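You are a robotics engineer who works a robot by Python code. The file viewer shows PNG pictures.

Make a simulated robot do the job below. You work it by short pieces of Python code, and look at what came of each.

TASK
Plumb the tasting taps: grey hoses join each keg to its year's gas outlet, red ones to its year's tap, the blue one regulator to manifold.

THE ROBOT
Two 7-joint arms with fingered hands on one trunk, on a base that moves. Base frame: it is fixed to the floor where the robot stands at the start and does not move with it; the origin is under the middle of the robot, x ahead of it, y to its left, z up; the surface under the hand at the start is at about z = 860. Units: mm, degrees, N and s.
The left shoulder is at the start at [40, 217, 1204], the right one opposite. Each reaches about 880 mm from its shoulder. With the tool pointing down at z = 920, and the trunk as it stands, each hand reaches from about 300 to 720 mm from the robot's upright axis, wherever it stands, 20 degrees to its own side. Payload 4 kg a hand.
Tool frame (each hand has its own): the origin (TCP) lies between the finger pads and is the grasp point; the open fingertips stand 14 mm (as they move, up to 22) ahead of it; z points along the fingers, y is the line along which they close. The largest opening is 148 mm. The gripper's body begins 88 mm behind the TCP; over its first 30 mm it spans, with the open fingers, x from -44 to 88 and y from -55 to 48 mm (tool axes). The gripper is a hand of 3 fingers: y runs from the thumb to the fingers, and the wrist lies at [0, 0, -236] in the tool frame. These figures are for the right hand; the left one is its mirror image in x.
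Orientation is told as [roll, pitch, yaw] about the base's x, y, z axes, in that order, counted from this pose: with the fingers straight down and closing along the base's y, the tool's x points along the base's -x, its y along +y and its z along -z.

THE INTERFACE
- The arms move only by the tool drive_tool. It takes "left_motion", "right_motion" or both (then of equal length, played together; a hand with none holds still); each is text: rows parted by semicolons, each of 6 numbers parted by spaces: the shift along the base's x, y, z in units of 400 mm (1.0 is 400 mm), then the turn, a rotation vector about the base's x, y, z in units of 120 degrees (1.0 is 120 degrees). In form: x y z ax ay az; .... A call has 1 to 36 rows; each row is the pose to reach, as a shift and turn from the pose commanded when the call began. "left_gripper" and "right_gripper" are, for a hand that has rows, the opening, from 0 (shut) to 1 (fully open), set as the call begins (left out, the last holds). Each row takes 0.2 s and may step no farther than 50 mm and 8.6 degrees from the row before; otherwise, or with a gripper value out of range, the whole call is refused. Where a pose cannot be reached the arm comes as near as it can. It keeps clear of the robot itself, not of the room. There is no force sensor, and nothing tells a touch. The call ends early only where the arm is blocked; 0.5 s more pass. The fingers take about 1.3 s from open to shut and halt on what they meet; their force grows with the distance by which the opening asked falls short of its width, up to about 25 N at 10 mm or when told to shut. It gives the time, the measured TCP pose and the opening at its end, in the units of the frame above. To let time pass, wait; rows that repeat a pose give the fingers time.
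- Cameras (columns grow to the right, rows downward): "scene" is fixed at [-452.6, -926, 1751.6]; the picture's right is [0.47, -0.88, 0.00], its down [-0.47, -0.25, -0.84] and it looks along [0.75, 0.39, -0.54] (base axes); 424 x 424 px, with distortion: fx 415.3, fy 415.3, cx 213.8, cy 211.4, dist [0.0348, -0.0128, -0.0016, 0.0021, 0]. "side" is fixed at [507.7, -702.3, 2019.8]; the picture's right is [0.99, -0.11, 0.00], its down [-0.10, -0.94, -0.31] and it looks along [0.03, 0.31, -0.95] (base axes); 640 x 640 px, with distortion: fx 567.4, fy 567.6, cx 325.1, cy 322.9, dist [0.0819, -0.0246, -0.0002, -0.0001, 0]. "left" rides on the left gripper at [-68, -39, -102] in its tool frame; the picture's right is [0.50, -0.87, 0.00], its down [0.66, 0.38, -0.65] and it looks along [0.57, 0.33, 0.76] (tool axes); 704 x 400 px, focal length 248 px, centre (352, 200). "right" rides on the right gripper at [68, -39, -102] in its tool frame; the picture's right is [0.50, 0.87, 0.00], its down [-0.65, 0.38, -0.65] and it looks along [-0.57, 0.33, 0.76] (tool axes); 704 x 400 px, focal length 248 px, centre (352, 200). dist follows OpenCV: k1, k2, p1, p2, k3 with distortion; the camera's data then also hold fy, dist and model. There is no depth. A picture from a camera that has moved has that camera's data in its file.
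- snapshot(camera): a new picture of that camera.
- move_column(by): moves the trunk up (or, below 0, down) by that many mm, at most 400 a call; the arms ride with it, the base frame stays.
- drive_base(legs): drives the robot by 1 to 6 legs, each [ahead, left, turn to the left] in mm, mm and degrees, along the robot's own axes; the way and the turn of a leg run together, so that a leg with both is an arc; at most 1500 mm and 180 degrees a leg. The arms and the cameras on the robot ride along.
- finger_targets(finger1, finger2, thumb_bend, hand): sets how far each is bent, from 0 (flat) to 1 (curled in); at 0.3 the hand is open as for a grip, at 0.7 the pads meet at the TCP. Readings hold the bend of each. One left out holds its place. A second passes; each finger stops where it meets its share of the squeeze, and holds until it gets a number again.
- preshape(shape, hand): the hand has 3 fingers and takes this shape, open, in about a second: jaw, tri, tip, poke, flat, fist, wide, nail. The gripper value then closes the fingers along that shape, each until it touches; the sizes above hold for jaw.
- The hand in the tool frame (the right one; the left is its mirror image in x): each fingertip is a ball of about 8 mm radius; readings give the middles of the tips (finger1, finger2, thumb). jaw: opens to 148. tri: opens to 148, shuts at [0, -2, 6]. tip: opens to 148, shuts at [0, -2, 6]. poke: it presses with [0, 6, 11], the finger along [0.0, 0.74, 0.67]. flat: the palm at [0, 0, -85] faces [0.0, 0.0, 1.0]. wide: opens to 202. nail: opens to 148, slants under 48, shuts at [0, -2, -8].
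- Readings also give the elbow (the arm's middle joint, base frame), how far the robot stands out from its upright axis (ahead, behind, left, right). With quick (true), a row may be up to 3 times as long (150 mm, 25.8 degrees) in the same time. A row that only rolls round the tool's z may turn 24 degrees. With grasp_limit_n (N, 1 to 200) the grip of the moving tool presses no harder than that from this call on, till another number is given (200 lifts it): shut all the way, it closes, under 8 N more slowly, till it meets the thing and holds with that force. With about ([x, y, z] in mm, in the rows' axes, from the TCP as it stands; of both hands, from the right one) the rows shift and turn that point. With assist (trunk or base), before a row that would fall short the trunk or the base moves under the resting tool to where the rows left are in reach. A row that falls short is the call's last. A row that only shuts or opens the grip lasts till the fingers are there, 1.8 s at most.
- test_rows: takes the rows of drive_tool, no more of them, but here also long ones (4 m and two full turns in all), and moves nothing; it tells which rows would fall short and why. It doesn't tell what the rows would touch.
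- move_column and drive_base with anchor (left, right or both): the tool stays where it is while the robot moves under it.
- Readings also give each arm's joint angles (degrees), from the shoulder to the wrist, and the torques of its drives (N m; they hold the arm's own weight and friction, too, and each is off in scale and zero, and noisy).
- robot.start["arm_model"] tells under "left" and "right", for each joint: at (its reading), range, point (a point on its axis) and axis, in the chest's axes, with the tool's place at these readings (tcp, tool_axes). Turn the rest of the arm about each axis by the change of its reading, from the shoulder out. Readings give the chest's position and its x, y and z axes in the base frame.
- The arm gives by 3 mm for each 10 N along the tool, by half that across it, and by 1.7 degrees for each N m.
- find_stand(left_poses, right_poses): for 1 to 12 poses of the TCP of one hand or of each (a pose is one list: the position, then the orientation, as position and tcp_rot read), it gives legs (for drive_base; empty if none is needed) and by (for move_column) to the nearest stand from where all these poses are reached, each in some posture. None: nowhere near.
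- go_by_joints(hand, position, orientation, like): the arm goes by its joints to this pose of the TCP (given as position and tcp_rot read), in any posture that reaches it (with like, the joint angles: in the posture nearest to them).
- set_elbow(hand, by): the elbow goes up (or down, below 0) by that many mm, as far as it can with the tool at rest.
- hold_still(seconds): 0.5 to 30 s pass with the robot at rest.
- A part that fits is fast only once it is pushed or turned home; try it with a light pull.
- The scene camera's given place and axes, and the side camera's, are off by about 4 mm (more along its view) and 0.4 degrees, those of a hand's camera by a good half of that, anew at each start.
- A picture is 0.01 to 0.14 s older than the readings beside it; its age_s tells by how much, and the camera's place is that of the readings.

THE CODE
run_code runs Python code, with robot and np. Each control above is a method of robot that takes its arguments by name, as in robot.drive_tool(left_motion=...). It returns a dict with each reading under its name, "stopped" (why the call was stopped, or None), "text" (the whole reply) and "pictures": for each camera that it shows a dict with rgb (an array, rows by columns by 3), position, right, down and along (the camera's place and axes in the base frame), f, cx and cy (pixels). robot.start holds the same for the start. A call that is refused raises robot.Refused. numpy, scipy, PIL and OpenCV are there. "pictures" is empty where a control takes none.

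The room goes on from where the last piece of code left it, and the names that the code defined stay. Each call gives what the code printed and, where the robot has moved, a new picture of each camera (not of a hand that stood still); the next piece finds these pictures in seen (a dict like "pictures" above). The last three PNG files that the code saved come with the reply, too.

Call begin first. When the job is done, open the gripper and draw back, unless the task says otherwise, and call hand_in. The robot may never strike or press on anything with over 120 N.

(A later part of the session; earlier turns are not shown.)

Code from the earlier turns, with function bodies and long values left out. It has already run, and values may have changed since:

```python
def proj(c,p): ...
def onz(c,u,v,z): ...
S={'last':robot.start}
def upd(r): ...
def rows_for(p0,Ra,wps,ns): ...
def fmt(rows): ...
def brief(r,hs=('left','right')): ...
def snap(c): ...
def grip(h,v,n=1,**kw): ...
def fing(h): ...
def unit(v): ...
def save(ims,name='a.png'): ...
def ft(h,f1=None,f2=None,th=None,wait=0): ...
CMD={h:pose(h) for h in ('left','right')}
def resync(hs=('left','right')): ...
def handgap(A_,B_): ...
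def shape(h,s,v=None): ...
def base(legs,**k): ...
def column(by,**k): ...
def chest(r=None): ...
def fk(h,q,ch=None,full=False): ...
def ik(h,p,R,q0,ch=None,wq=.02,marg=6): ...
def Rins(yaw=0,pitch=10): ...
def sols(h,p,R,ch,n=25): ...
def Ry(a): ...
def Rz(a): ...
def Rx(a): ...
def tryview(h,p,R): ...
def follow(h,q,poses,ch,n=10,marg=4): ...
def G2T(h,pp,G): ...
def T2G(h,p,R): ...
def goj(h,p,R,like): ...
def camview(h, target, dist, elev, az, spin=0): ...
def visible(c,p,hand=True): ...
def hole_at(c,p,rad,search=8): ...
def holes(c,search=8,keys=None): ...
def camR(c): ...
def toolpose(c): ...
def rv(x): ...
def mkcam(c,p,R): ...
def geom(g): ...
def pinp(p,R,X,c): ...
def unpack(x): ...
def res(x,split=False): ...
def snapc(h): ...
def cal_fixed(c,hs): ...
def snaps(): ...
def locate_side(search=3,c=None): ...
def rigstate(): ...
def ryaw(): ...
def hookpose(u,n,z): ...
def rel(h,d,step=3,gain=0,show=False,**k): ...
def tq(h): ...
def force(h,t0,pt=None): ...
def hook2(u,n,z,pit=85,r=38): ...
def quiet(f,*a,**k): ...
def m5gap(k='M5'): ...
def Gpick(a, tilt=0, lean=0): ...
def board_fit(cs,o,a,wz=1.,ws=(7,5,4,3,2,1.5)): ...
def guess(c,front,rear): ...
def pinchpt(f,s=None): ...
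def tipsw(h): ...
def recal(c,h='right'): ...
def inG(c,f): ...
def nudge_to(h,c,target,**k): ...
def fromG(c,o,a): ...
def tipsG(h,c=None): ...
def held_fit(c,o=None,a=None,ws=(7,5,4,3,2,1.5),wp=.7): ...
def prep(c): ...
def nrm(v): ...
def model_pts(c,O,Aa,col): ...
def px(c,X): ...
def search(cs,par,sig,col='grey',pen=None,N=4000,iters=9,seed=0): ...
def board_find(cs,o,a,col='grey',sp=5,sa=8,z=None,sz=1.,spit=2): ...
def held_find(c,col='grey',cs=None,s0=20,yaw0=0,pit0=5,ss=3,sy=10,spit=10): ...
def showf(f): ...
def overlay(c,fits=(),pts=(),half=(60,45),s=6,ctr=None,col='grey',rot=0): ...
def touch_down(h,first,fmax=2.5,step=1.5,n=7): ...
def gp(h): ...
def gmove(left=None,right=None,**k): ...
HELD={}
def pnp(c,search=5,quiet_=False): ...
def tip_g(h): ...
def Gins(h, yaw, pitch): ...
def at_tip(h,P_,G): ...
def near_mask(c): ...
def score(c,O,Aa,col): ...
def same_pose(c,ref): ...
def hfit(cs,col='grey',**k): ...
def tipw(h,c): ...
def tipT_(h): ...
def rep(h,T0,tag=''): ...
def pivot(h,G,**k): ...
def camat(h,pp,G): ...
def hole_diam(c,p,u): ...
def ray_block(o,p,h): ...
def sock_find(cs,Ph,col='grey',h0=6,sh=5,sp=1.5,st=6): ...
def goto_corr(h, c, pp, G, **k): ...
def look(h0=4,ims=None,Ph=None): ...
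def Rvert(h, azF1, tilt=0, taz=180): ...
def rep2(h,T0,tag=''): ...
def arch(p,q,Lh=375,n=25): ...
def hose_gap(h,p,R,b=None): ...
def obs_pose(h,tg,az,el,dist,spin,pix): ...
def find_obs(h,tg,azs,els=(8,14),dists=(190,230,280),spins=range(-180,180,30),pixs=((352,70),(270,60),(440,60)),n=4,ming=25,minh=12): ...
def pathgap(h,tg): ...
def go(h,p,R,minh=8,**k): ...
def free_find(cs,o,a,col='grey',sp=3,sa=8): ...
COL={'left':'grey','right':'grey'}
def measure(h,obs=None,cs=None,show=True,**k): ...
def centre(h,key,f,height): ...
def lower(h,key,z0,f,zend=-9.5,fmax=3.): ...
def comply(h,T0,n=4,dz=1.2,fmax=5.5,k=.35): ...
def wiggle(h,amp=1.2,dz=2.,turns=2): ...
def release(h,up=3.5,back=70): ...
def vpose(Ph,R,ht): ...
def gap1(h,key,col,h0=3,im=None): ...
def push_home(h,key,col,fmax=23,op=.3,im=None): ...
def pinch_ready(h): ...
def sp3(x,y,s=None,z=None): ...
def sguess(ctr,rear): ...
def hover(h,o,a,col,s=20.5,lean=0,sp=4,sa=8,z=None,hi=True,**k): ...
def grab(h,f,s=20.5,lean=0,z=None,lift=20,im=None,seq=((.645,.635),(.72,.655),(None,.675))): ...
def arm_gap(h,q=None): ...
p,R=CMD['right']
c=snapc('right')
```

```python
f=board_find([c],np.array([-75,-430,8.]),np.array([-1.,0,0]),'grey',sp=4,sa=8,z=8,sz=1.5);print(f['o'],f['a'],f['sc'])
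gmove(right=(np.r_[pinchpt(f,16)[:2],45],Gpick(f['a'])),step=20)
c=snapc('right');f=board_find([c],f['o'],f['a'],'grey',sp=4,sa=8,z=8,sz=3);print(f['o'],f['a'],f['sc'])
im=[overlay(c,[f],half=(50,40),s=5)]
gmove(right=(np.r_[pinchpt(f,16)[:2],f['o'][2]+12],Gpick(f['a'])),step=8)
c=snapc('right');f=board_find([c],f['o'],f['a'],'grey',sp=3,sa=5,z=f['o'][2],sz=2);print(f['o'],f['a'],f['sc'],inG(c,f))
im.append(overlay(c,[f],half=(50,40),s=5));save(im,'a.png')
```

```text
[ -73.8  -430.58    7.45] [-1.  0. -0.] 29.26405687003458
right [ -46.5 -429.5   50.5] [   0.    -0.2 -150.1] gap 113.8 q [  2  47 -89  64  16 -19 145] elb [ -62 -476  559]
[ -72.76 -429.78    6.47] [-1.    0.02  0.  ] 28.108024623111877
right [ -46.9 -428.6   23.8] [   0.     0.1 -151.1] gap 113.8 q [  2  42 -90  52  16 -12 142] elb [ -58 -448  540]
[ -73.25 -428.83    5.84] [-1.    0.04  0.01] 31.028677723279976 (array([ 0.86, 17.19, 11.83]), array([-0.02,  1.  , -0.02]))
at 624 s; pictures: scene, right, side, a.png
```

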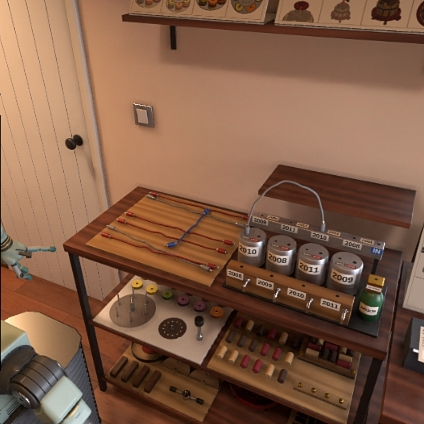

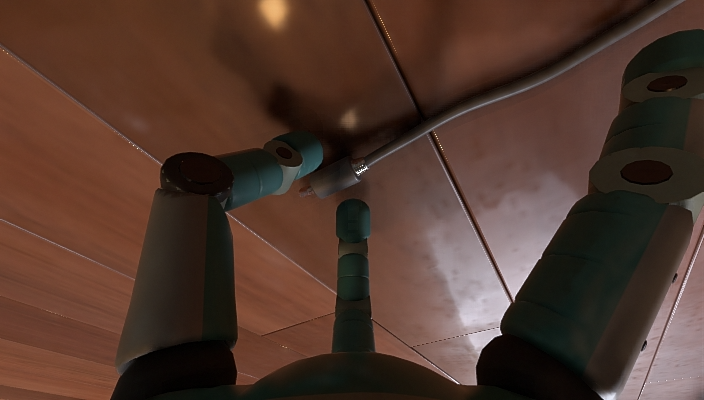

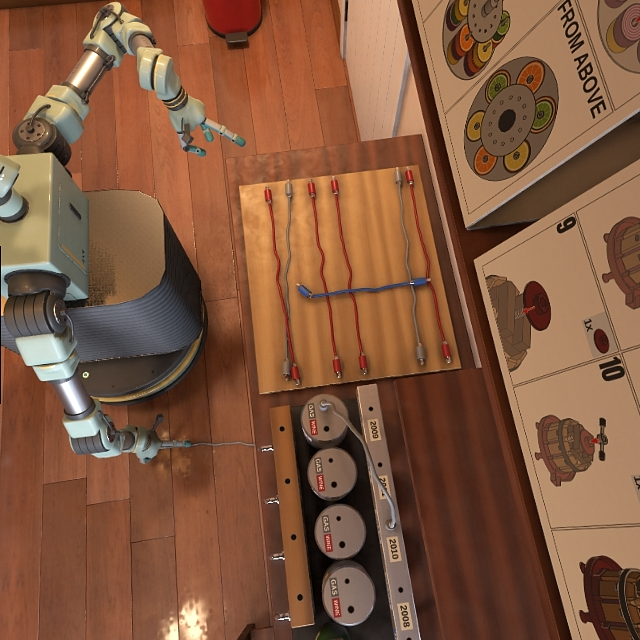

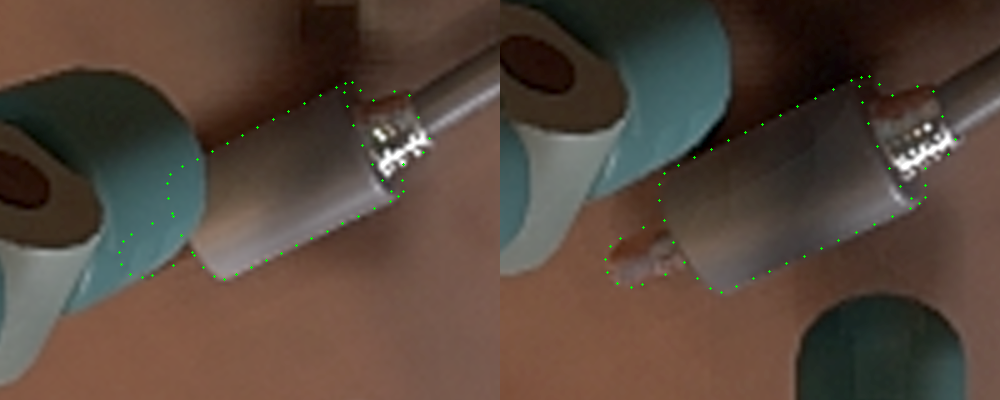

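```python
h='right'
pp,G=T2G(h,c['tp'],c['tR']);d=pinchpt(f,16)-pp;print(d);quiet(rel,h,[d[0],d[1],0]);touch_down(h,max(.5,-d[2]-5),n=6)
def tl(h,tag=''):
    t=tipsG(h)[1:];print(tag,S['last']['t'],S['last'][h+'_bend'][1:],t.round(1).tolist(),'dist',round(np.linalg.norm(t[0]-t[1]),1),'wz',tipsw(h)[1:,2].round(1))
tl(h,'open')
for a_,b_ in ((.635,.635),(.65,.648),(.665,.655)):
    ft(h,None,a_,b_);tl(h,(a_,b_))
quiet(rel,h,[0,0,15],step=5);tl(h,'lift')
im=[]
for i in range(4):
    c=snapc(h);f=hfit([c],'grey',pit0=0,s0=16);showf(f);im.append(overlay(c,[f],half=(45,35),s=4))
    upd(robot.hold_still(seconds=20));tl(h)
save(im,'a.png')
```

```text
[ -1.18  -1.14 -12.09]
touch 2 cmd z 6.6 tips z [8.67 8.2 ] F [-1.07 -0.32  9.74]
open 627.2 [0.61, 0.6] [[21.4, 1.9, -0.1], [-22.8, 2.8, 0.3]] dist 44.2 wz [8.7 8.2]
(0.635, 0.635) 628.5 [0.63, 0.6] [[18.7, 0.3, -2.3], [-20.2, 2.6, -0.9]] dist 39.0 wz [9.1 7.7]
(0.65, 0.648) 629.9 [0.66, 0.62] [[12.8, -0.7, -1.1], [-16.6, 0.2, -1.1]] dist 29.4 wz [9.2 9.1]
(0.665, 0.655) 631.2 [0.67, 0.62] [[11.8, -1.7, -1.3], [-17.9, 0.7, -1.7]] dist 29.8 wz [9.5 9.7]
lift 632.4 [0.66, 0.65] [[14.5, -1.0, -0.8], [-13.5, -1.9, -0.5]] dist 28.0 wz [22.5 22.3]
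og [-0.41 10.92  1.06] ag [-0.08  0.99 -0.11] s 12.5 x [ 0.08  3.14 -3.5  -2.59 -6.57] score 25.4
 652.4 [0.66, 0.65] [[13.8, -0.8, 0.8], [-14.5, -1.1, 0.4]] dist 28.3 wz [20.8 21.3]
og [-1.44 10.66  1.29] ag [-0.06  0.99 -0.12] s 11.7 x [-0.34  2.13 -4.26 -2.97 -7.05] score 24.0
 672.4 [0.66, 0.65] [[13.8, -0.8, 0.8], [-14.5, -1.1, 0.4]] dist 28.3 wz [20.8 21.3]
og [-1.48 10.67  1.33] ag [-0.06  0.99 -0.12] s 11.8 x [-0.37  2.18 -4.25 -3.07 -7.07] score 24.2
 692.4 [0.66, 0.65] [[13.8, -0.8, 0.8], [-14.5, -1.1, 0.4]] dist 28.3 wz [20.8 21.3]
og [-1.41 10.74  1.35] ag [-0.08  0.99 -0.14] s 11.9 x [-0.12  2.44 -4.13 -3.88 -8.19] score 24.3
 712.4 [0.66, 0.65] [[13.8, -0.8, 0.8], [-14.5, -1.1, 0.4]] dist 28.3 wz [20.8 21.3]
at 712 s; pictures: scene, right, side, a.png
```

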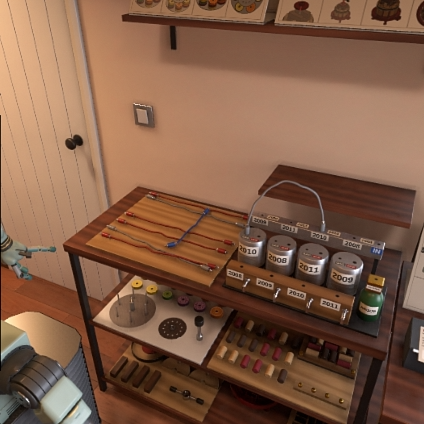

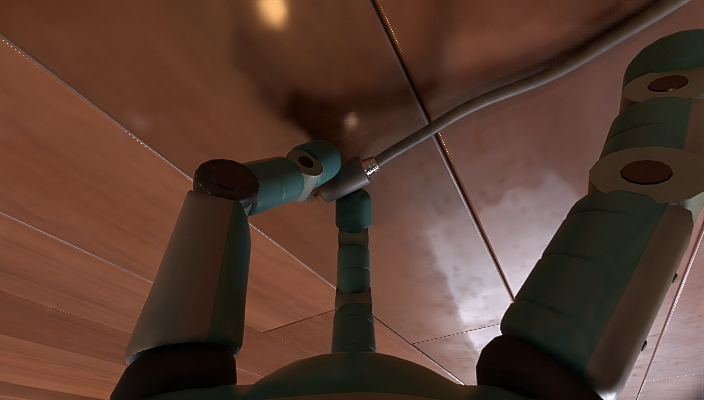

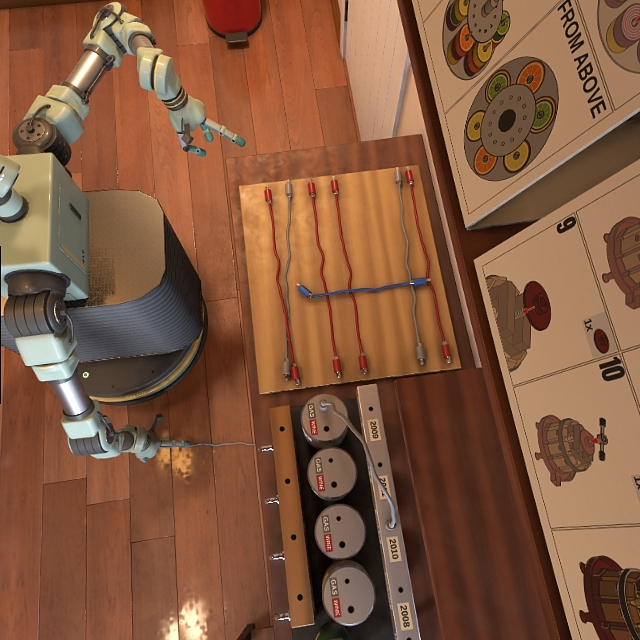

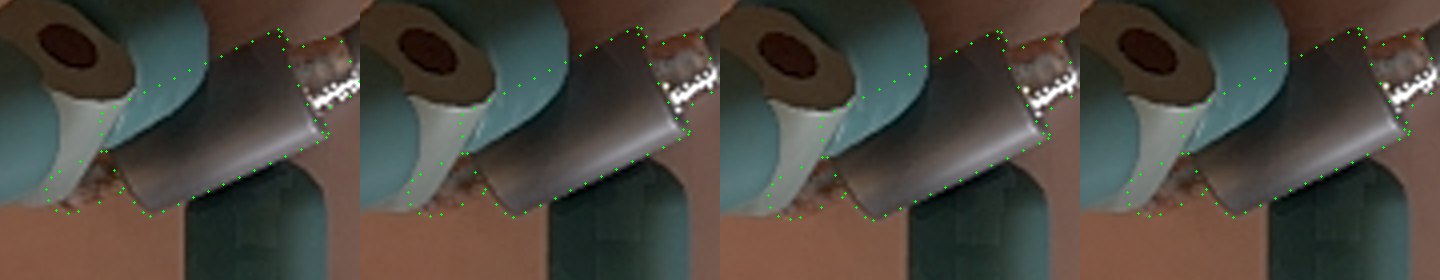

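```python
def chk(h,im=None,s0=None,tag=''):
    c=snapc(h);ag=HELD[h]['ag'];t=tipsG(h,c)[1:]
    f=hfit([c],COL[h],pit0=np.degrees(np.arcsin(ag[2])),s0=s0 or float(np.linalg.norm(HELD[h]['og'][:2]-t.mean(0)[:2])));HELD[h]=dict(og=f['og'],ag=f['ag'])
    print(tag,h,S['last']['t'],'s %.1f off %.1f pit %.0f yaw %.0f sc %.0f'%(f['s'],f['x'][1],np.degrees(np.arcsin(f['ag'][2])),np.degrees(np.arcsin(f['ag'][0])),f['sc']),t.round(1).tolist(),'d %.1f'%np.linalg.norm(t[0]-t[1]))
    if im is not None: im.append(overlay(c,[f],half=(45,35),s=4,col=COL[h]))
    return f
HELD[h]=dict(og=f['og'],ag=f['ag']);im=[]
p0,G0=gp(h)
for k in range(3):
    for dp,yw in (([-60,-20,60],20),([-20,30,100],-15),([-80,0,30],0)):
        quiet(gmove,right=(p0+dp,Rz(yw)@G0),step=25,ang=7)
    chk(h,im)
save(im,'a.png')
```

```text
right 716.4 s 12.2 off 3.0 pit -14 yaw -2 sc 26 [[13.8, -0.8, 0.8], [-14.5, -1.1, 0.4]] d 28.3
 right 720.8 s 12.2 off 3.7 pit -15 yaw 0 sc 26 [[13.8, -0.8, 0.8], [-14.5, -1.1, 0.4]] d 28.3
 right 725.1 s 12.1 off 3.5 pit -16 yaw 2 sc 25 [[13.8, -0.8, 0.8], [-14.5, -1.1, 0.4]] d 28.3
at 725 s; pictures: scene, right, side, a.png
```

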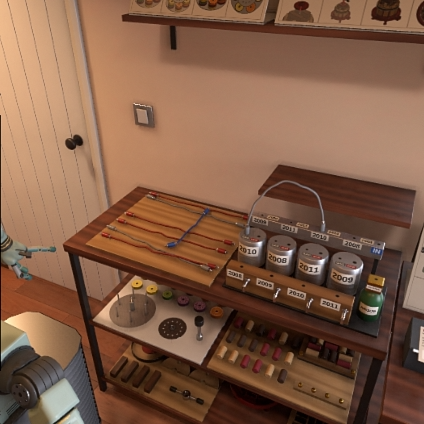

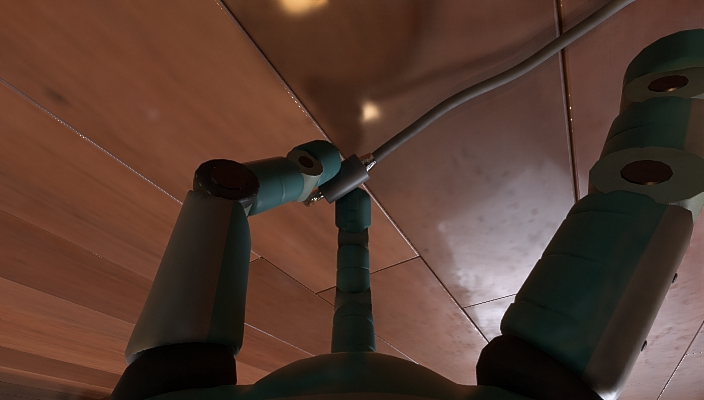

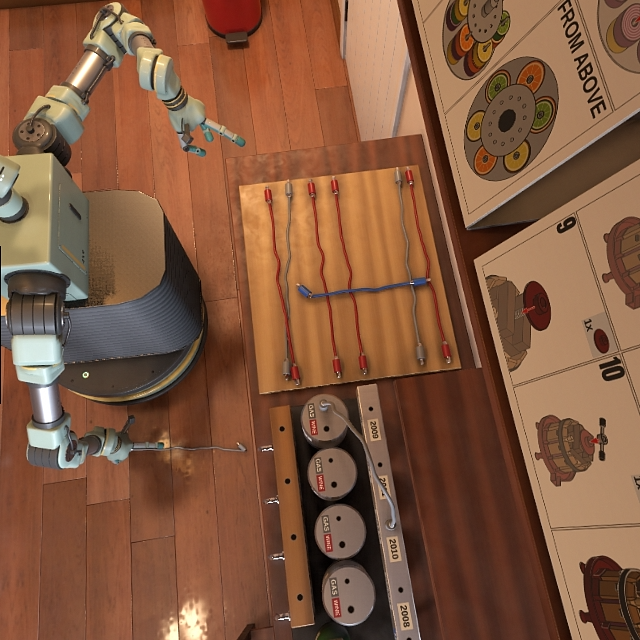

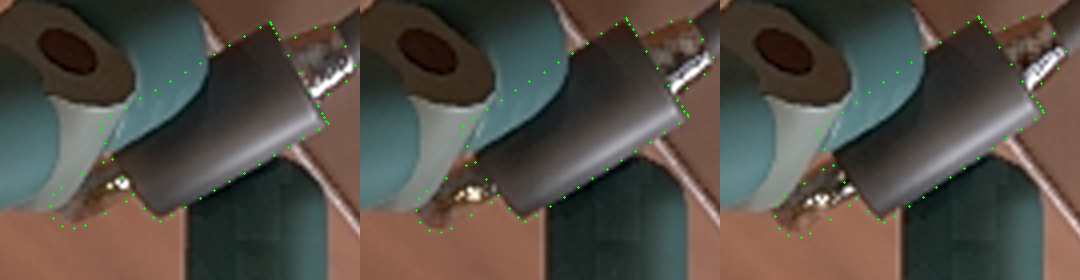

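```python
g='left'
shape(g,'nail')
for v in (.4,.3,.2,.15,.1,.05,0):
    grip(g,v,n=2);r=S['last'];print(v,r[g+'_finger_gap'],r[g+'_bend'],r[g+'_fingertips'])
grip(g,.1,n=2);a=snap(g)['rgb']
ft(g,0.,wait=.5);fing(g);b=snap(g)['rgb']
ft(g,None,.7,.7,wait=.5);fing(g);c_=snap(g)['rgb']
save([x[80:330,200:520] for x in (a,b,c_)],'a.png')
```

```text
0.4 58.4 [0.56, 0.56, 0.46] [[-32.3, 18.8, -2.4], [33.6, 19.5, -2.0], [0.1, -36.9, -2.3]]
0.3 45.9 [0.63, 0.63, 0.51] [[-23.5, 14.6, -9.0], [25.0, 13.6, -9.0], [0.0, -31.0, -7.5]]
0.2 28.2 [0.68, 0.68, 0.55] [[-18.2, 10.8, -8.9], [19.3, 10.7, -9.4], [-0.4, -22.0, -8.8]]
0.15 22.4 [0.7, 0.7, 0.57] [[-15.8, 9.6, -6.8], [16.7, 10.7, -9.3], [-0.2, -19.2, -8.0]]
0.1 14.1 [0.72, 0.72, 0.59] [[-12.8, 6.9, -8.1], [12.7, 7.0, -8.0], [0.0, -15.2, -8.3]]
0.05 6.9 [0.73, 0.73, 0.61] [[-10.1, 6.3, -8.1], [10.4, 5.8, -7.7], [0.4, -11.6, -8.9]]
0 0.0 [0.75, 0.75, 0.85] [[-4.4, 3.3, -9.7], [5.3, 3.2, -8.5], [-0.1, -6.2, -8.6]]
left fingers gap 80.1 bend [0.27, 0.71, 0.59] tips [[-75.5, 43.5, -1.4], [13.8, 7.3, -8.4], [0.0, -14.9, -8.2]]
left fingers gap 104.4 bend [0.0, 0.7, 0.7] tips [[-97.9, 55.7, -14.0], [6.8, 5.2, 6.8], [-0.4, -9.5, 5.9]]
at 741 s; pictures: scene, left, side, a.png
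```

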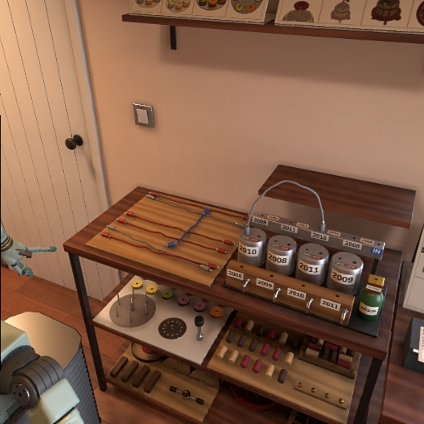

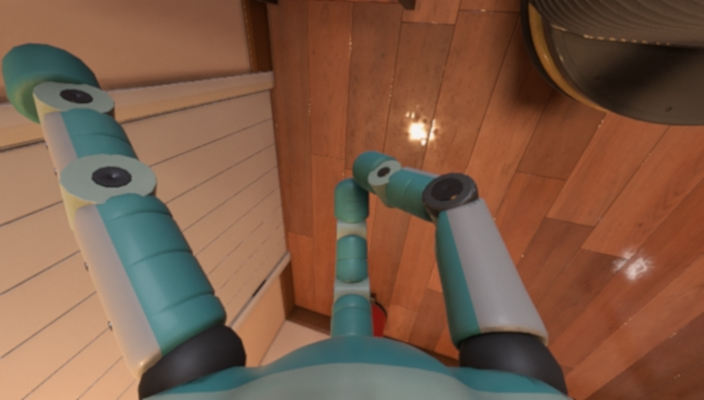

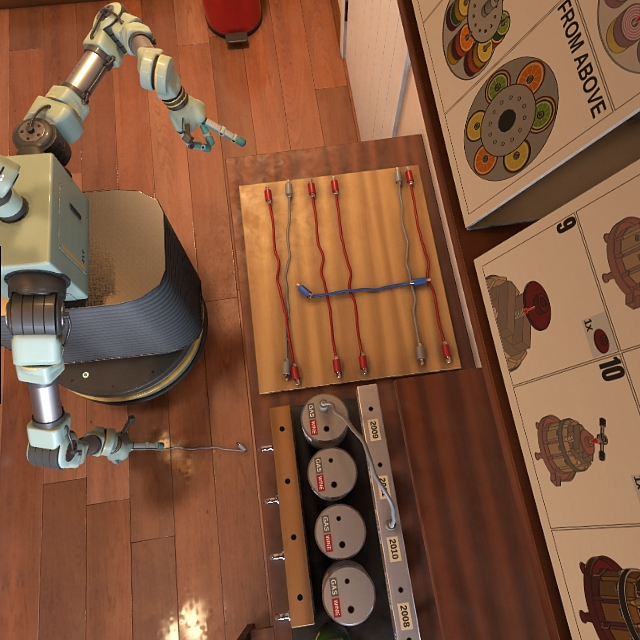

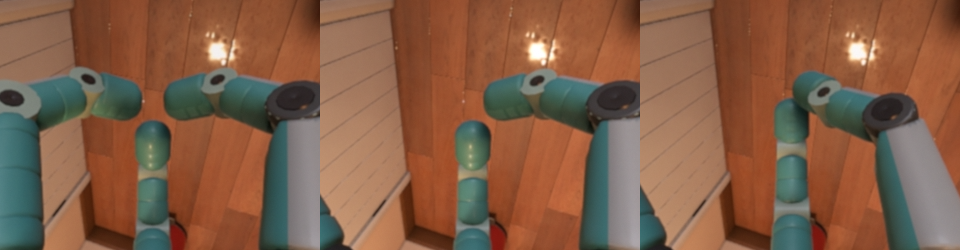

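```python
pinch_ready('left')
p1,G1=gp(h)
quiet(gmove,right=(np.r_[p1[:2],14],G1),step=8);ft(h,None,.58,.58);quiet(rel,h,[0,0,30],step=10)
shape(h,'nail',.27);grip(h,.27,n=2);fing(h)
c=snapc(h);f=board_find([c],p1+G1@[0,12,0],G1[:,1],'grey',sp=6,sa=10,z=6.5,sz=1);print(f['o'],f['a'],f['sc'])
save(overlay(c,[f],half=(80,60),s=5),'a.png')
```

```text
right nail gap 38.7 bend [0.64, 0.63, 0.52] tips [[23.8, 14.0, -8.5], [-24.1, 14.0, -7.7], [0.3, -27.3, -7.9]]
[-147.98 -427.94    6.41] [-1.    0.04  0.  ] 27.119941610641884
at 754 s; pictures: scene, right, left, side, a.png
```

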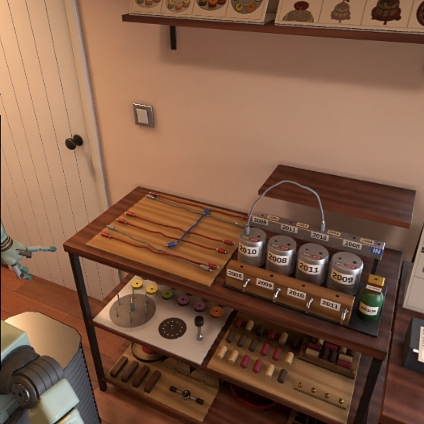

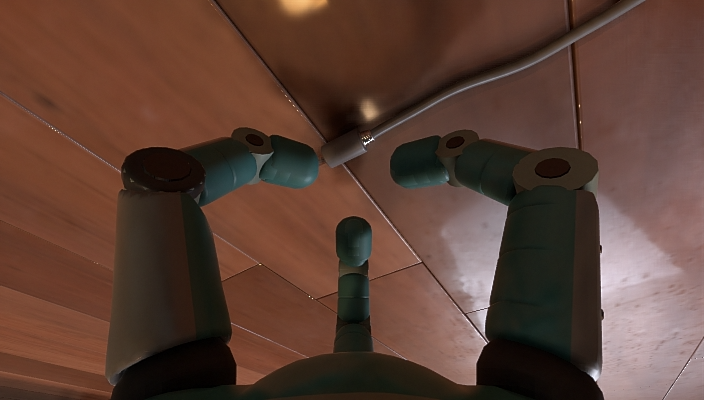

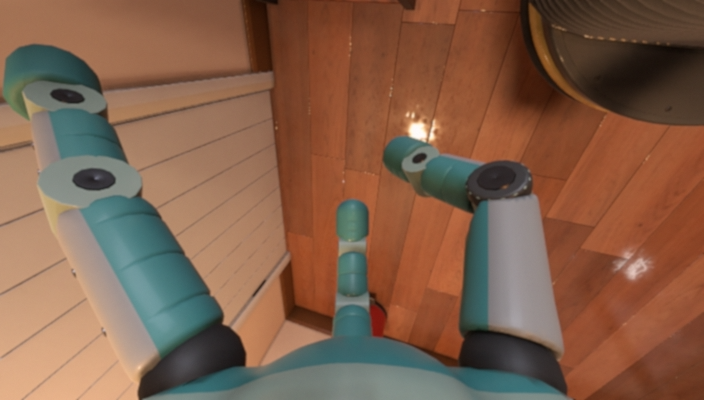

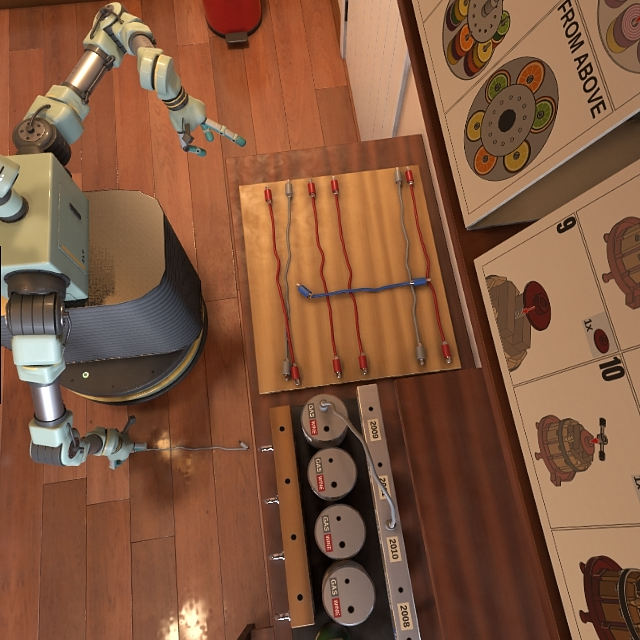

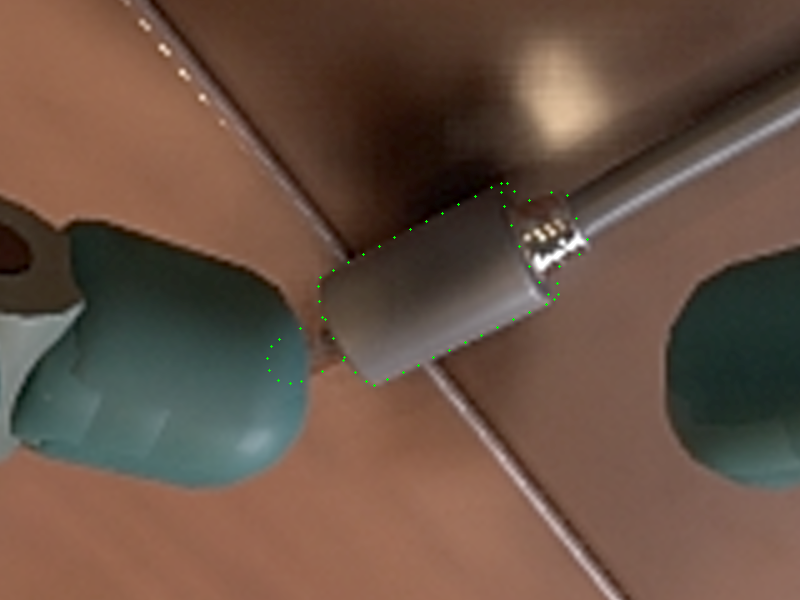

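```python
PP0=np.array([0,9.5,6.]);PPN=np.array([0,8.,-8.]);PP=PPN
def tl3(h,tag=''):
    t=tipsG(h);print(tag,S['last']['t'],S['last'][h+'_bend'],t.round(1).tolist(),'dist',round(np.linalg.norm(t[2]-t[1]),1),'wz',tipsw(h)[:,2].round(1))
quiet(gmove,right=(np.r_[pinchpt(f,19)[:2],22],Gpick(f['a'])),step=8)
c=snapc(h);f=board_find([c],f['o'],f['a'],'grey',sp=2,sa=4,z=6.5,sz=1);print(inG(c,f));im=[overlay(c,[f],half=(60,45),s=4)]
pp,G=T2G(h,c['tp'],c['tR']);d=pinchpt(f,19)-pp;quiet(rel,h,[d[0],d[1],0]);touch_down(h,max(.5,-d[2]-8),n=7);tl3(h,'down')
im.append(overlay(snapc(h),[f],half=(60,45),s=4))
grip(h,.08,n=2);tl3(h,'shut');im.append(overlay(snapc(h),[f],half=(60,45),s=4))
save(im,'a.png')
```

```text
(array([-0.98, 20.16, 13.07]), array([-0.01,  1.  , -0.02]))
touch 2 cmd z 11.3 tips z [11.08 10.55] F [0.47 0.03 4.81]
down 758.9 [0.64, 0.63, 0.53] [[0.4, -35.0, -0.7], [24.2, 5.9, 0.3], [-24.1, 6.0, 0.8]] dist 48.3 wz [12.2 11.1 10.6]
shut 760.3 [0.76, 0.77, 0.92] [[0.1, -16.6, -6.5], [5.4, -5.5, -5.4], [-7.7, -3.9, -4.3]] dist 13.2 wz [17.8 16.7 15.6]
at 760 s; pictures: scene, right, side, a.png
```

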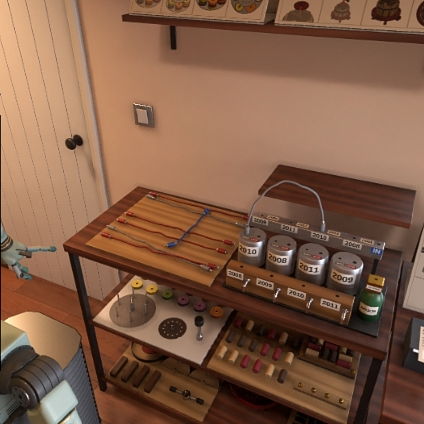

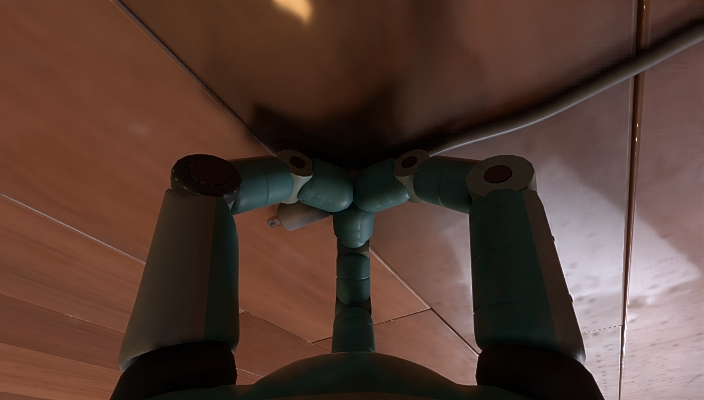

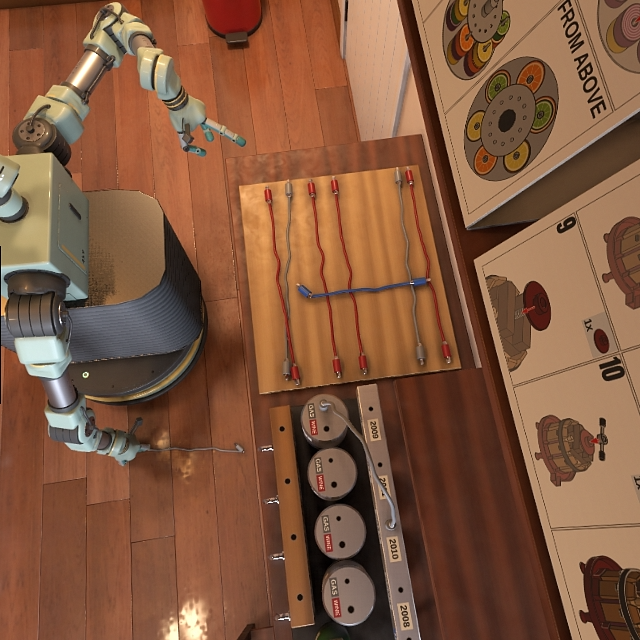

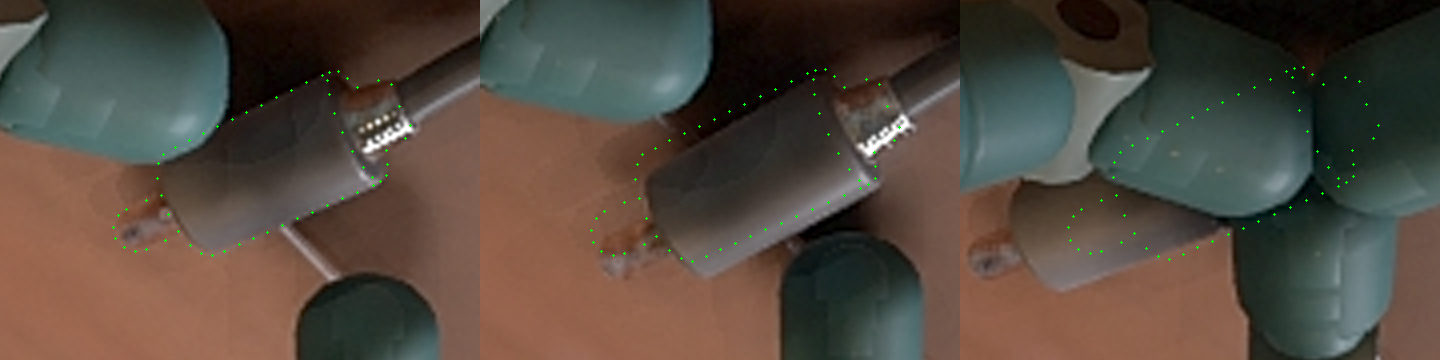

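```python
grip(h,.3,n=2);quiet(rel,h,[0,0,35],step=10);PP=PP0;pinch_ready(h)
ZF=6.5
def floorfind(o,a,sp=8,sa=12):
    c=snapc(h);f=board_find([c],o,a,'grey',sp=sp,sa=sa,z=ZF,sz=.7);print(f['o'],f['a'],round(f['sc'],1));return c,f
c,f=floorfind(f['o']+f['a']*12,f['a'])
def down_on(h,f,s,z,fmax=2.5):
    quiet(gmove,**{h:(np.r_[pinchpt(f,s)[:2],z+11],Gpick(f['a']))},mc=None,step=6,ang=4)
    c=snapc(h);f=board_find([c],f['o'],f['a'],COL[h],sp=2,sa=4,z=z);print(h,'low',*inG(c,f),round(f['sc'],1))
    pp,G=T2G(h,c['tp'],c['tR']);d=pinchpt(f,s)-pp;quiet(rel,h,[d[0],d[1],0]);touch_down(h,max(0.5,-d[2]-6),fmax=fmax,step=1.,n=9);return f
f=down_on(h,f,19,ZF);tl(h,'down');im=[]
ft(h,None,.645,.64);tl(h);ft(h,None,.68,.66);tl(h)
quiet(rel,h,[0,0,12],step=5);HELD[h]=dict(og=np.array([0,17,0.]),ag=np.array([0,1.,0]));chk(h,im,tag='lift')
quiet(rel,h,[0,0,-8]);T0=tq(h)
for i in range(10):
    quiet(rel,h,[0,0,-1.5]);F=force(h,T0);tl(h,F.round(1))
    if F[2]>18: break
quiet(rel,h,[0,0,18],step=5);chk(h,im,tag='seated');save(im,'a.png')
```

```text
[-180.26 -446.23    6.28] [-1.   -0.08  0.02] 27.7
right low [-0.42 17.66 10.27] [-0.01  1.   -0.01] 27.4
touch 5 cmd z 6.9 tips z [7.79 8.56] F [-0.42 -0.32  2.65]
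down 777.5 [0.62, 0.6] [[21.0, 2.9, -0.1], [-22.0, 4.1, -1.0]] dist 43.1 wz [7.8 8.6]
 778.9 [0.63, 0.61] [[17.6, 0.6, -1.7], [-18.6, 1.5, -0.8]] dist 36.3 wz [8.7 7.8]
 780.2 [0.68, 0.62] [[9.3, -1.1, 0.0], [-17.4, 0.4, -2.3]] dist 26.8 wz [ 9.1 11.4]
lift right 781.2 s 18.2 off 2.6 pit -6 yaw -4 sc 23 [[15.1, -4.7, 3.8], [-10.5, -4.5, 1.9]] d 25.7
[-0.8  4.3  3. ] 783.3 [0.68, 0.64] [[9.3, -5.0, 1.7], [-17.4, 0.1, -0.7]] dist 27.3 wz [ 8.5 10.9]
[-1.2  4.8  9.4] 783.9 [0.68, 0.65] [[9.3, -5.0, 1.7], [-16.4, 0.9, 1.6]] dist 26.4 wz [8.8 8.9]
[ 0.1  5.6 17.7] 784.4 [0.68, 0.65] [[9.3, -5.0, 1.7], [-16.4, 0.9, 1.6]] dist 26.4 wz [8.6 8.8]
[-0.3  5.8 18.9] 784.9 [0.68, 0.65] [[9.3, -5.0, 1.7], [-16.4, 0.9, 1.6]] dist 26.4 wz [8.5 8.7]
seated right 786.2 s 17.6 off 3.9 pit -5 yaw 4 sc 24 [[11.0, -4.8, 2.1], [-15.6, -0.0, 0.7]] d 27.1
at 786 s; pictures: scene, right, side, a.png
```

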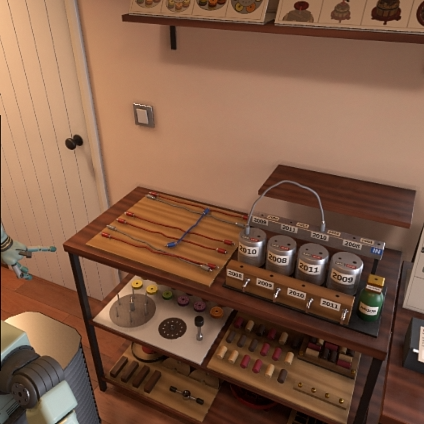

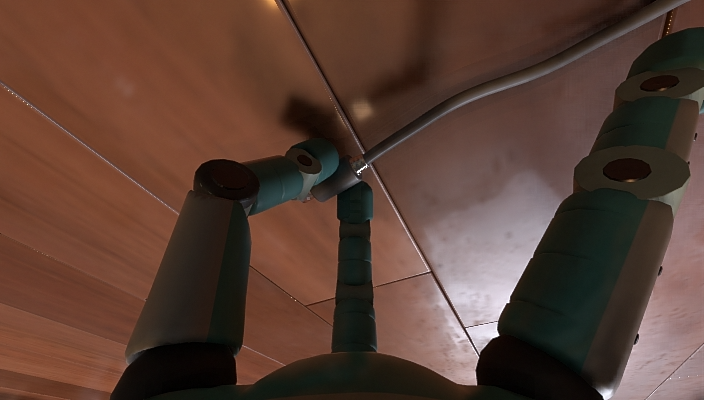

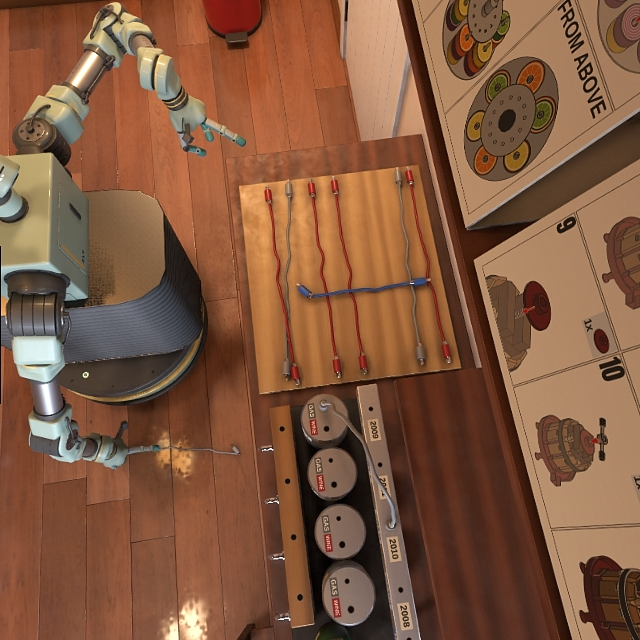

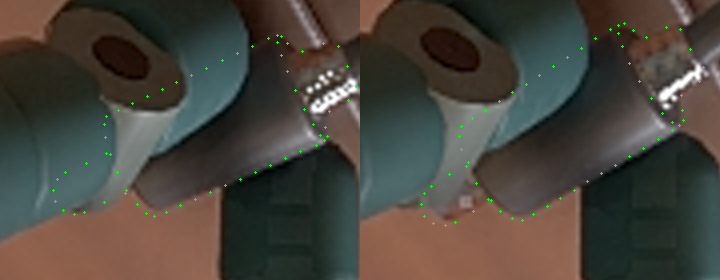

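```python
def held(h): t=tipsG(h)[1:];return np.linalg.norm(t[0]-t[1])>21
p0,G0=gp(h);im=[]
for k in range(5):
    quiet(gmove,right=(p0+[60,0,240],G0),step=25);
    if not held(h): print('lost up',k);break
    chk(h,im if k in(0,4) else None,tag='up')
    quiet(gmove,right=(p0+[0,0,10],G0),step=25)
    if not held(h): print('lost down',k);break
    chk(h,im if k in(0,4) else None,tag='dn')
if im: save(im,'a.png')
```

```text
up right 788.5 s 17.5 off 3.9 pit -10 yaw 5 sc 25 [[11.0, -4.8, 2.1], [-15.6, -0.0, 0.7]] d 27.1
dn right 791.7 s 17.6 off 4.0 pit -11 yaw 3 sc 24 [[11.0, -4.8, 2.1], [-15.6, -0.0, 0.7]] d 27.1
up right 794.1 s 17.5 off 3.9 pit -16 yaw 7 sc 26 [[11.0, -4.8, 2.1], [-15.6, -0.0, 0.7]] d 27.1
dn right 798.3 s 17.6 off 4.2 pit -18 yaw 6 sc 25 [[11.0, -4.8, 2.1], [-15.6, -0.0, 0.7]] d 27.1
up right 800.9 s 17.4 off 3.1 pit -20 yaw 8 sc 25 [[11.0, -4.8, 2.1], [-15.6, -0.0, 0.7]] d 27.1
dn right 803.9 s 18.2 off 5.9 pit -19 yaw 7 sc 25 [[11.0, -4.8, 2.1], [-15.6, -0.0, 0.7]] d 27.1
up right 806.4 s 17.4 off 3.8 pit -21 yaw 8 sc 25 [[11.0, -4.8, 2.1], [-15.6, -0.0, 0.7]] d 27.1
dn right 809.4 s 17.7 off 6.0 pit -20 yaw 7 sc 25 [[10.8, -4.0, 2.0], [-15.6, -0.0, 0.7]] d 26.8
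up right 811.9 s 16.9 off 3.6 pit -22 yaw 11 sc 24 [[10.8, -4.0, 2.0], [-15.6, -0.0, 0.7]] d 26.8
dn right 815.0 s 17.1 off 4.5 pit -21 yaw 8 sc 23 [[10.8, -4.0, 2.0], [-15.6, -0.0, 0.7]] d 26.8
at 815 s; pictures: scene, right, side, a.png
```

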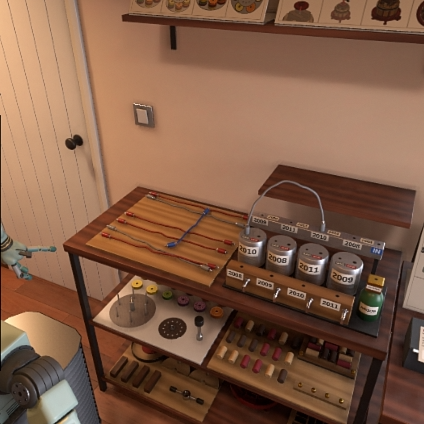

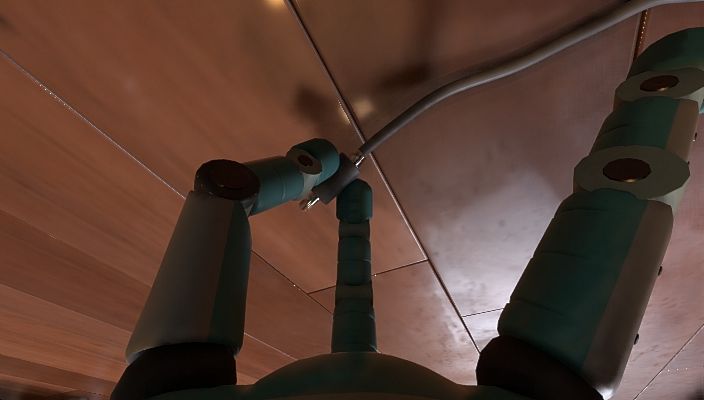

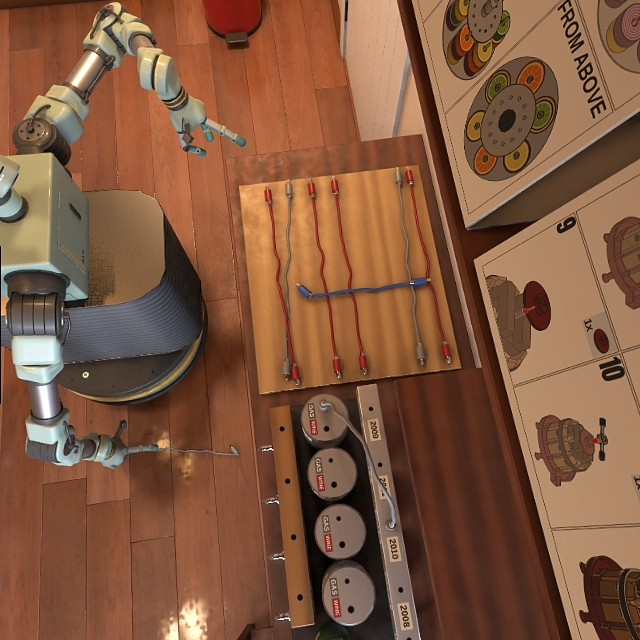

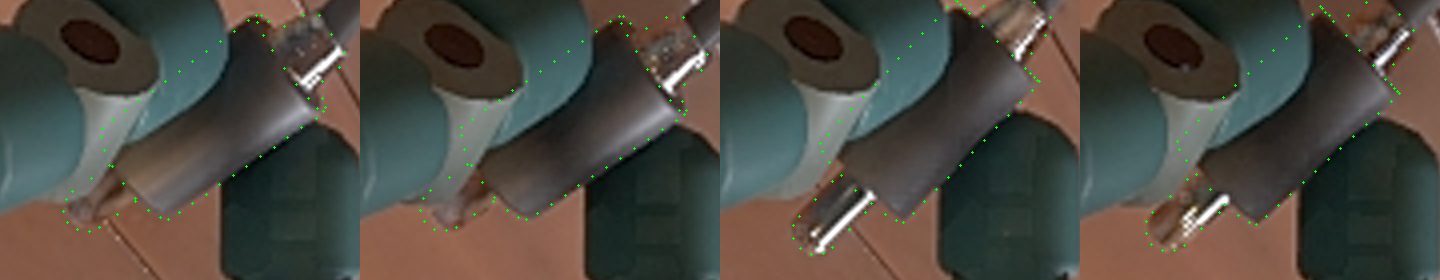

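```python
im=[]
for k in range(8):
    for j in range(3):
        quiet(gmove,right=(p0+[40,15,150],Rz(10)@G0),step=10);quiet(gmove,right=(p0+[20,-15,90],Rz(-10)@G0),step=10)
    if not held(h): print('lost',k,S['last']['t']);break
    chk(h,im if k in(0,3,5,7) else None)
if im: save(im,'a.png')
```

```text
right 828.9 s 18.5 off 4.9 pit -23 yaw 11 sc 22 [[9.5, -4.9, 0.7], [-14.3, -1.0, 1.0]] d 24.1
lost 1 841.3
at 841 s; pictures: scene, right, side, a.png
```

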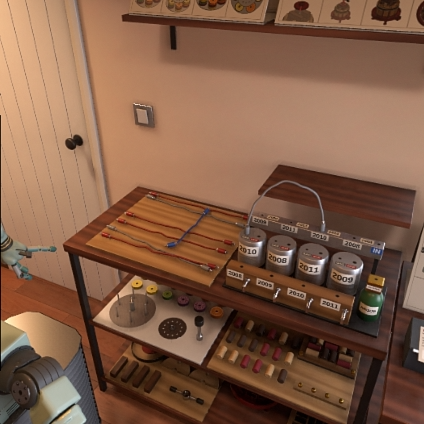

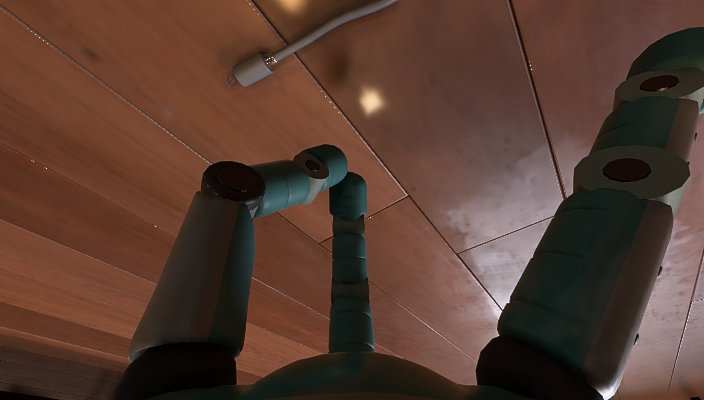

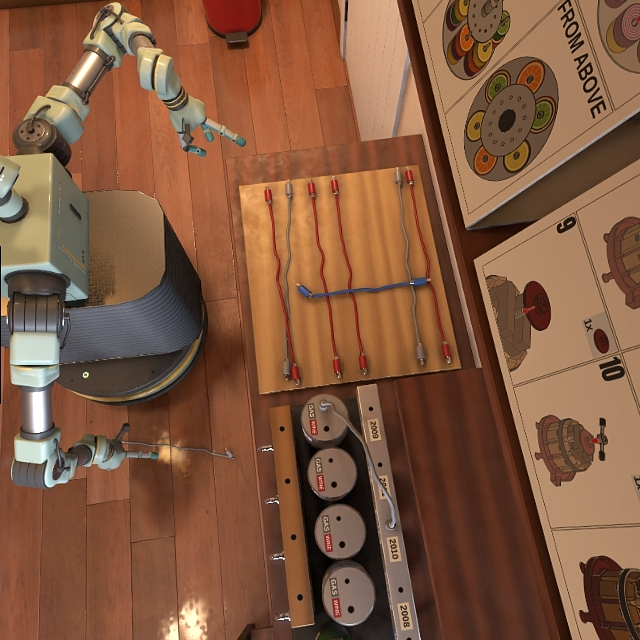

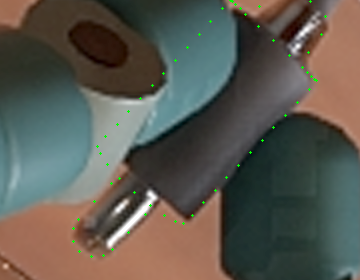

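```python
def refind(px_guess=None,o=None,a=None):
    c=snapc(h)
    if px_guess: 
        m=onz(c,*px_guess[0],ZF);a=unit(m-onz(c,*px_guess[1],ZF));o=m+13*a
    f=board_find([c],o,a,'grey',sp=5,sa=12,z=ZF,sz=.7);print(f['o'],f['a'],round(f['sc'],1))
    quiet(gmove,right=(np.r_[pinchpt(f,18)[:2],45],Gpick(f['a'])),step=15)
    return floorfind(f['o'],f['a'],4,6)[1]
pinch_ready(h);f=refind(((252,71),(272,60)))
f=down_on(h,f,19,ZF);tl(h,'down');im=[]
ft(h,None,.64,.64);tl(h);ft(h,None,.655,.65);tl(h)
quiet(rel,h,[0,0,12],step=5);HELD[h]=dict(og=np.array([0,17,0.]),ag=np.array([0,1.,0]));chk(h,im,tag='lift')
p0,G0=gp(h);p0=np.array([-150,-445,20.])
def endure(n,im):
    t0=S['last']['t']
    for k in range(n):
        for j in range(3):
            quiet(gmove,right=(p0+[40,15,150],Rz(10)@G0),step=10);quiet(gmove,right=(p0+[20,-15,90],Rz(-10)@G0),step=10)
        if not held(h): print('lost',k,S['last']['t']-t0);break
        chk(h,im if k%3==0 else None)
G0=Gpick([-1,0,0]);endure(10,im)
if im: save(im,'a.png')
```

```text
[-189.61 -390.17    6.06] [-0.99  0.16 -0.02] 28.1
[-189.45 -391.5     6.62] [-0.99  0.16  0.01] 24.1
right low [-0.62 19.45 11.67] [-0.03  1.   -0.01] 26.8
touch 4 cmd z 7.0 tips z [8.34 8.59] F [1.59 0.8  7.18]
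down 854.1 [0.61, 0.59] [[20.6, 3.6, 0.2], [-23.4, 4.0, 0.0]] dist 44.0 wz [8.3 8.6]
 855.4 [0.65, 0.66] [[16.1, -0.1, -1.6], [-12.4, -2.4, -1.2]] dist 28.6 wz [10.3  9.9]
 856.8 [0.64, 0.67] [[18.1, -0.5, -2.3], [-12.1, -1.9, -0.6]] dist 30.4 wz [11.1  9.6]
lift right 857.9 s 18.9 off 4.8 pit -3 yaw -2 sc 14 [[14.2, -2.3, 0.0], [-15.2, -0.6, -1.3]] d 29.5
 right 872.0 s 20.6 off 4.4 pit 3 yaw 1 sc 11 [[15.5, -0.9, 0.4], [-14.9, -1.7, 0.3]] d 30.4
 right 884.2 s 20.6 off 3.6 pit 6 yaw 2 sc 12 [[15.5, -0.9, 0.4], [-14.9, -1.7, 0.3]] d 30.4
 right 896.1 s 20.5 off 3.4 pit 5 yaw 1 sc 12 [[15.5, -0.9, 0.4], [-14.9, -1.7, 0.3]] d 30.4
 right 908.6 s 20.7 off 3.7 pit 6 yaw 1 sc 12 [[15.5, -0.9, 0.4], [-14.9, -1.7, 0.3]] d 30.4
 right 921.2 s 20.6 off 4.3 pit 4 yaw 2 sc 12 [[15.5, -0.9, 0.4], [-14.9, -1.7, 0.3]] d 30.4
 right 933.8 s 20.5 off 3.4 pit 5 yaw 2 sc 12 [[15.5, -0.9, 0.4], [-14.9, -1.7, 0.3]] d 30.4
 right 946.3 s 20.6 off 4.2 pit 3 yaw 1 sc 12 [[15.5, -0.9, 0.4], [-14.9, -1.7, 0.3]] d 30.4
 right 959.0 s 20.7 off 3.6 pit 5 yaw 1 sc 12 [[15.5, -0.9, 0.4], [-14.9, -1.7, 0.3]] d 30.4
 right 971.0 s 20.3 off 3.3 pit 6 yaw 2 sc 12 [[15.5, -0.9, 0.4], [-14.9, -1.7, 0.3]] d 30.4
 right 983.4 s 20.3 off 3.4 pit 6 yaw 2 sc 11 [[15.5, -0.9, 0.4], [-14.9, -1.7, 0.3]] d 30.4
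at 983 s; pictures: scene, right, side, a.png
```

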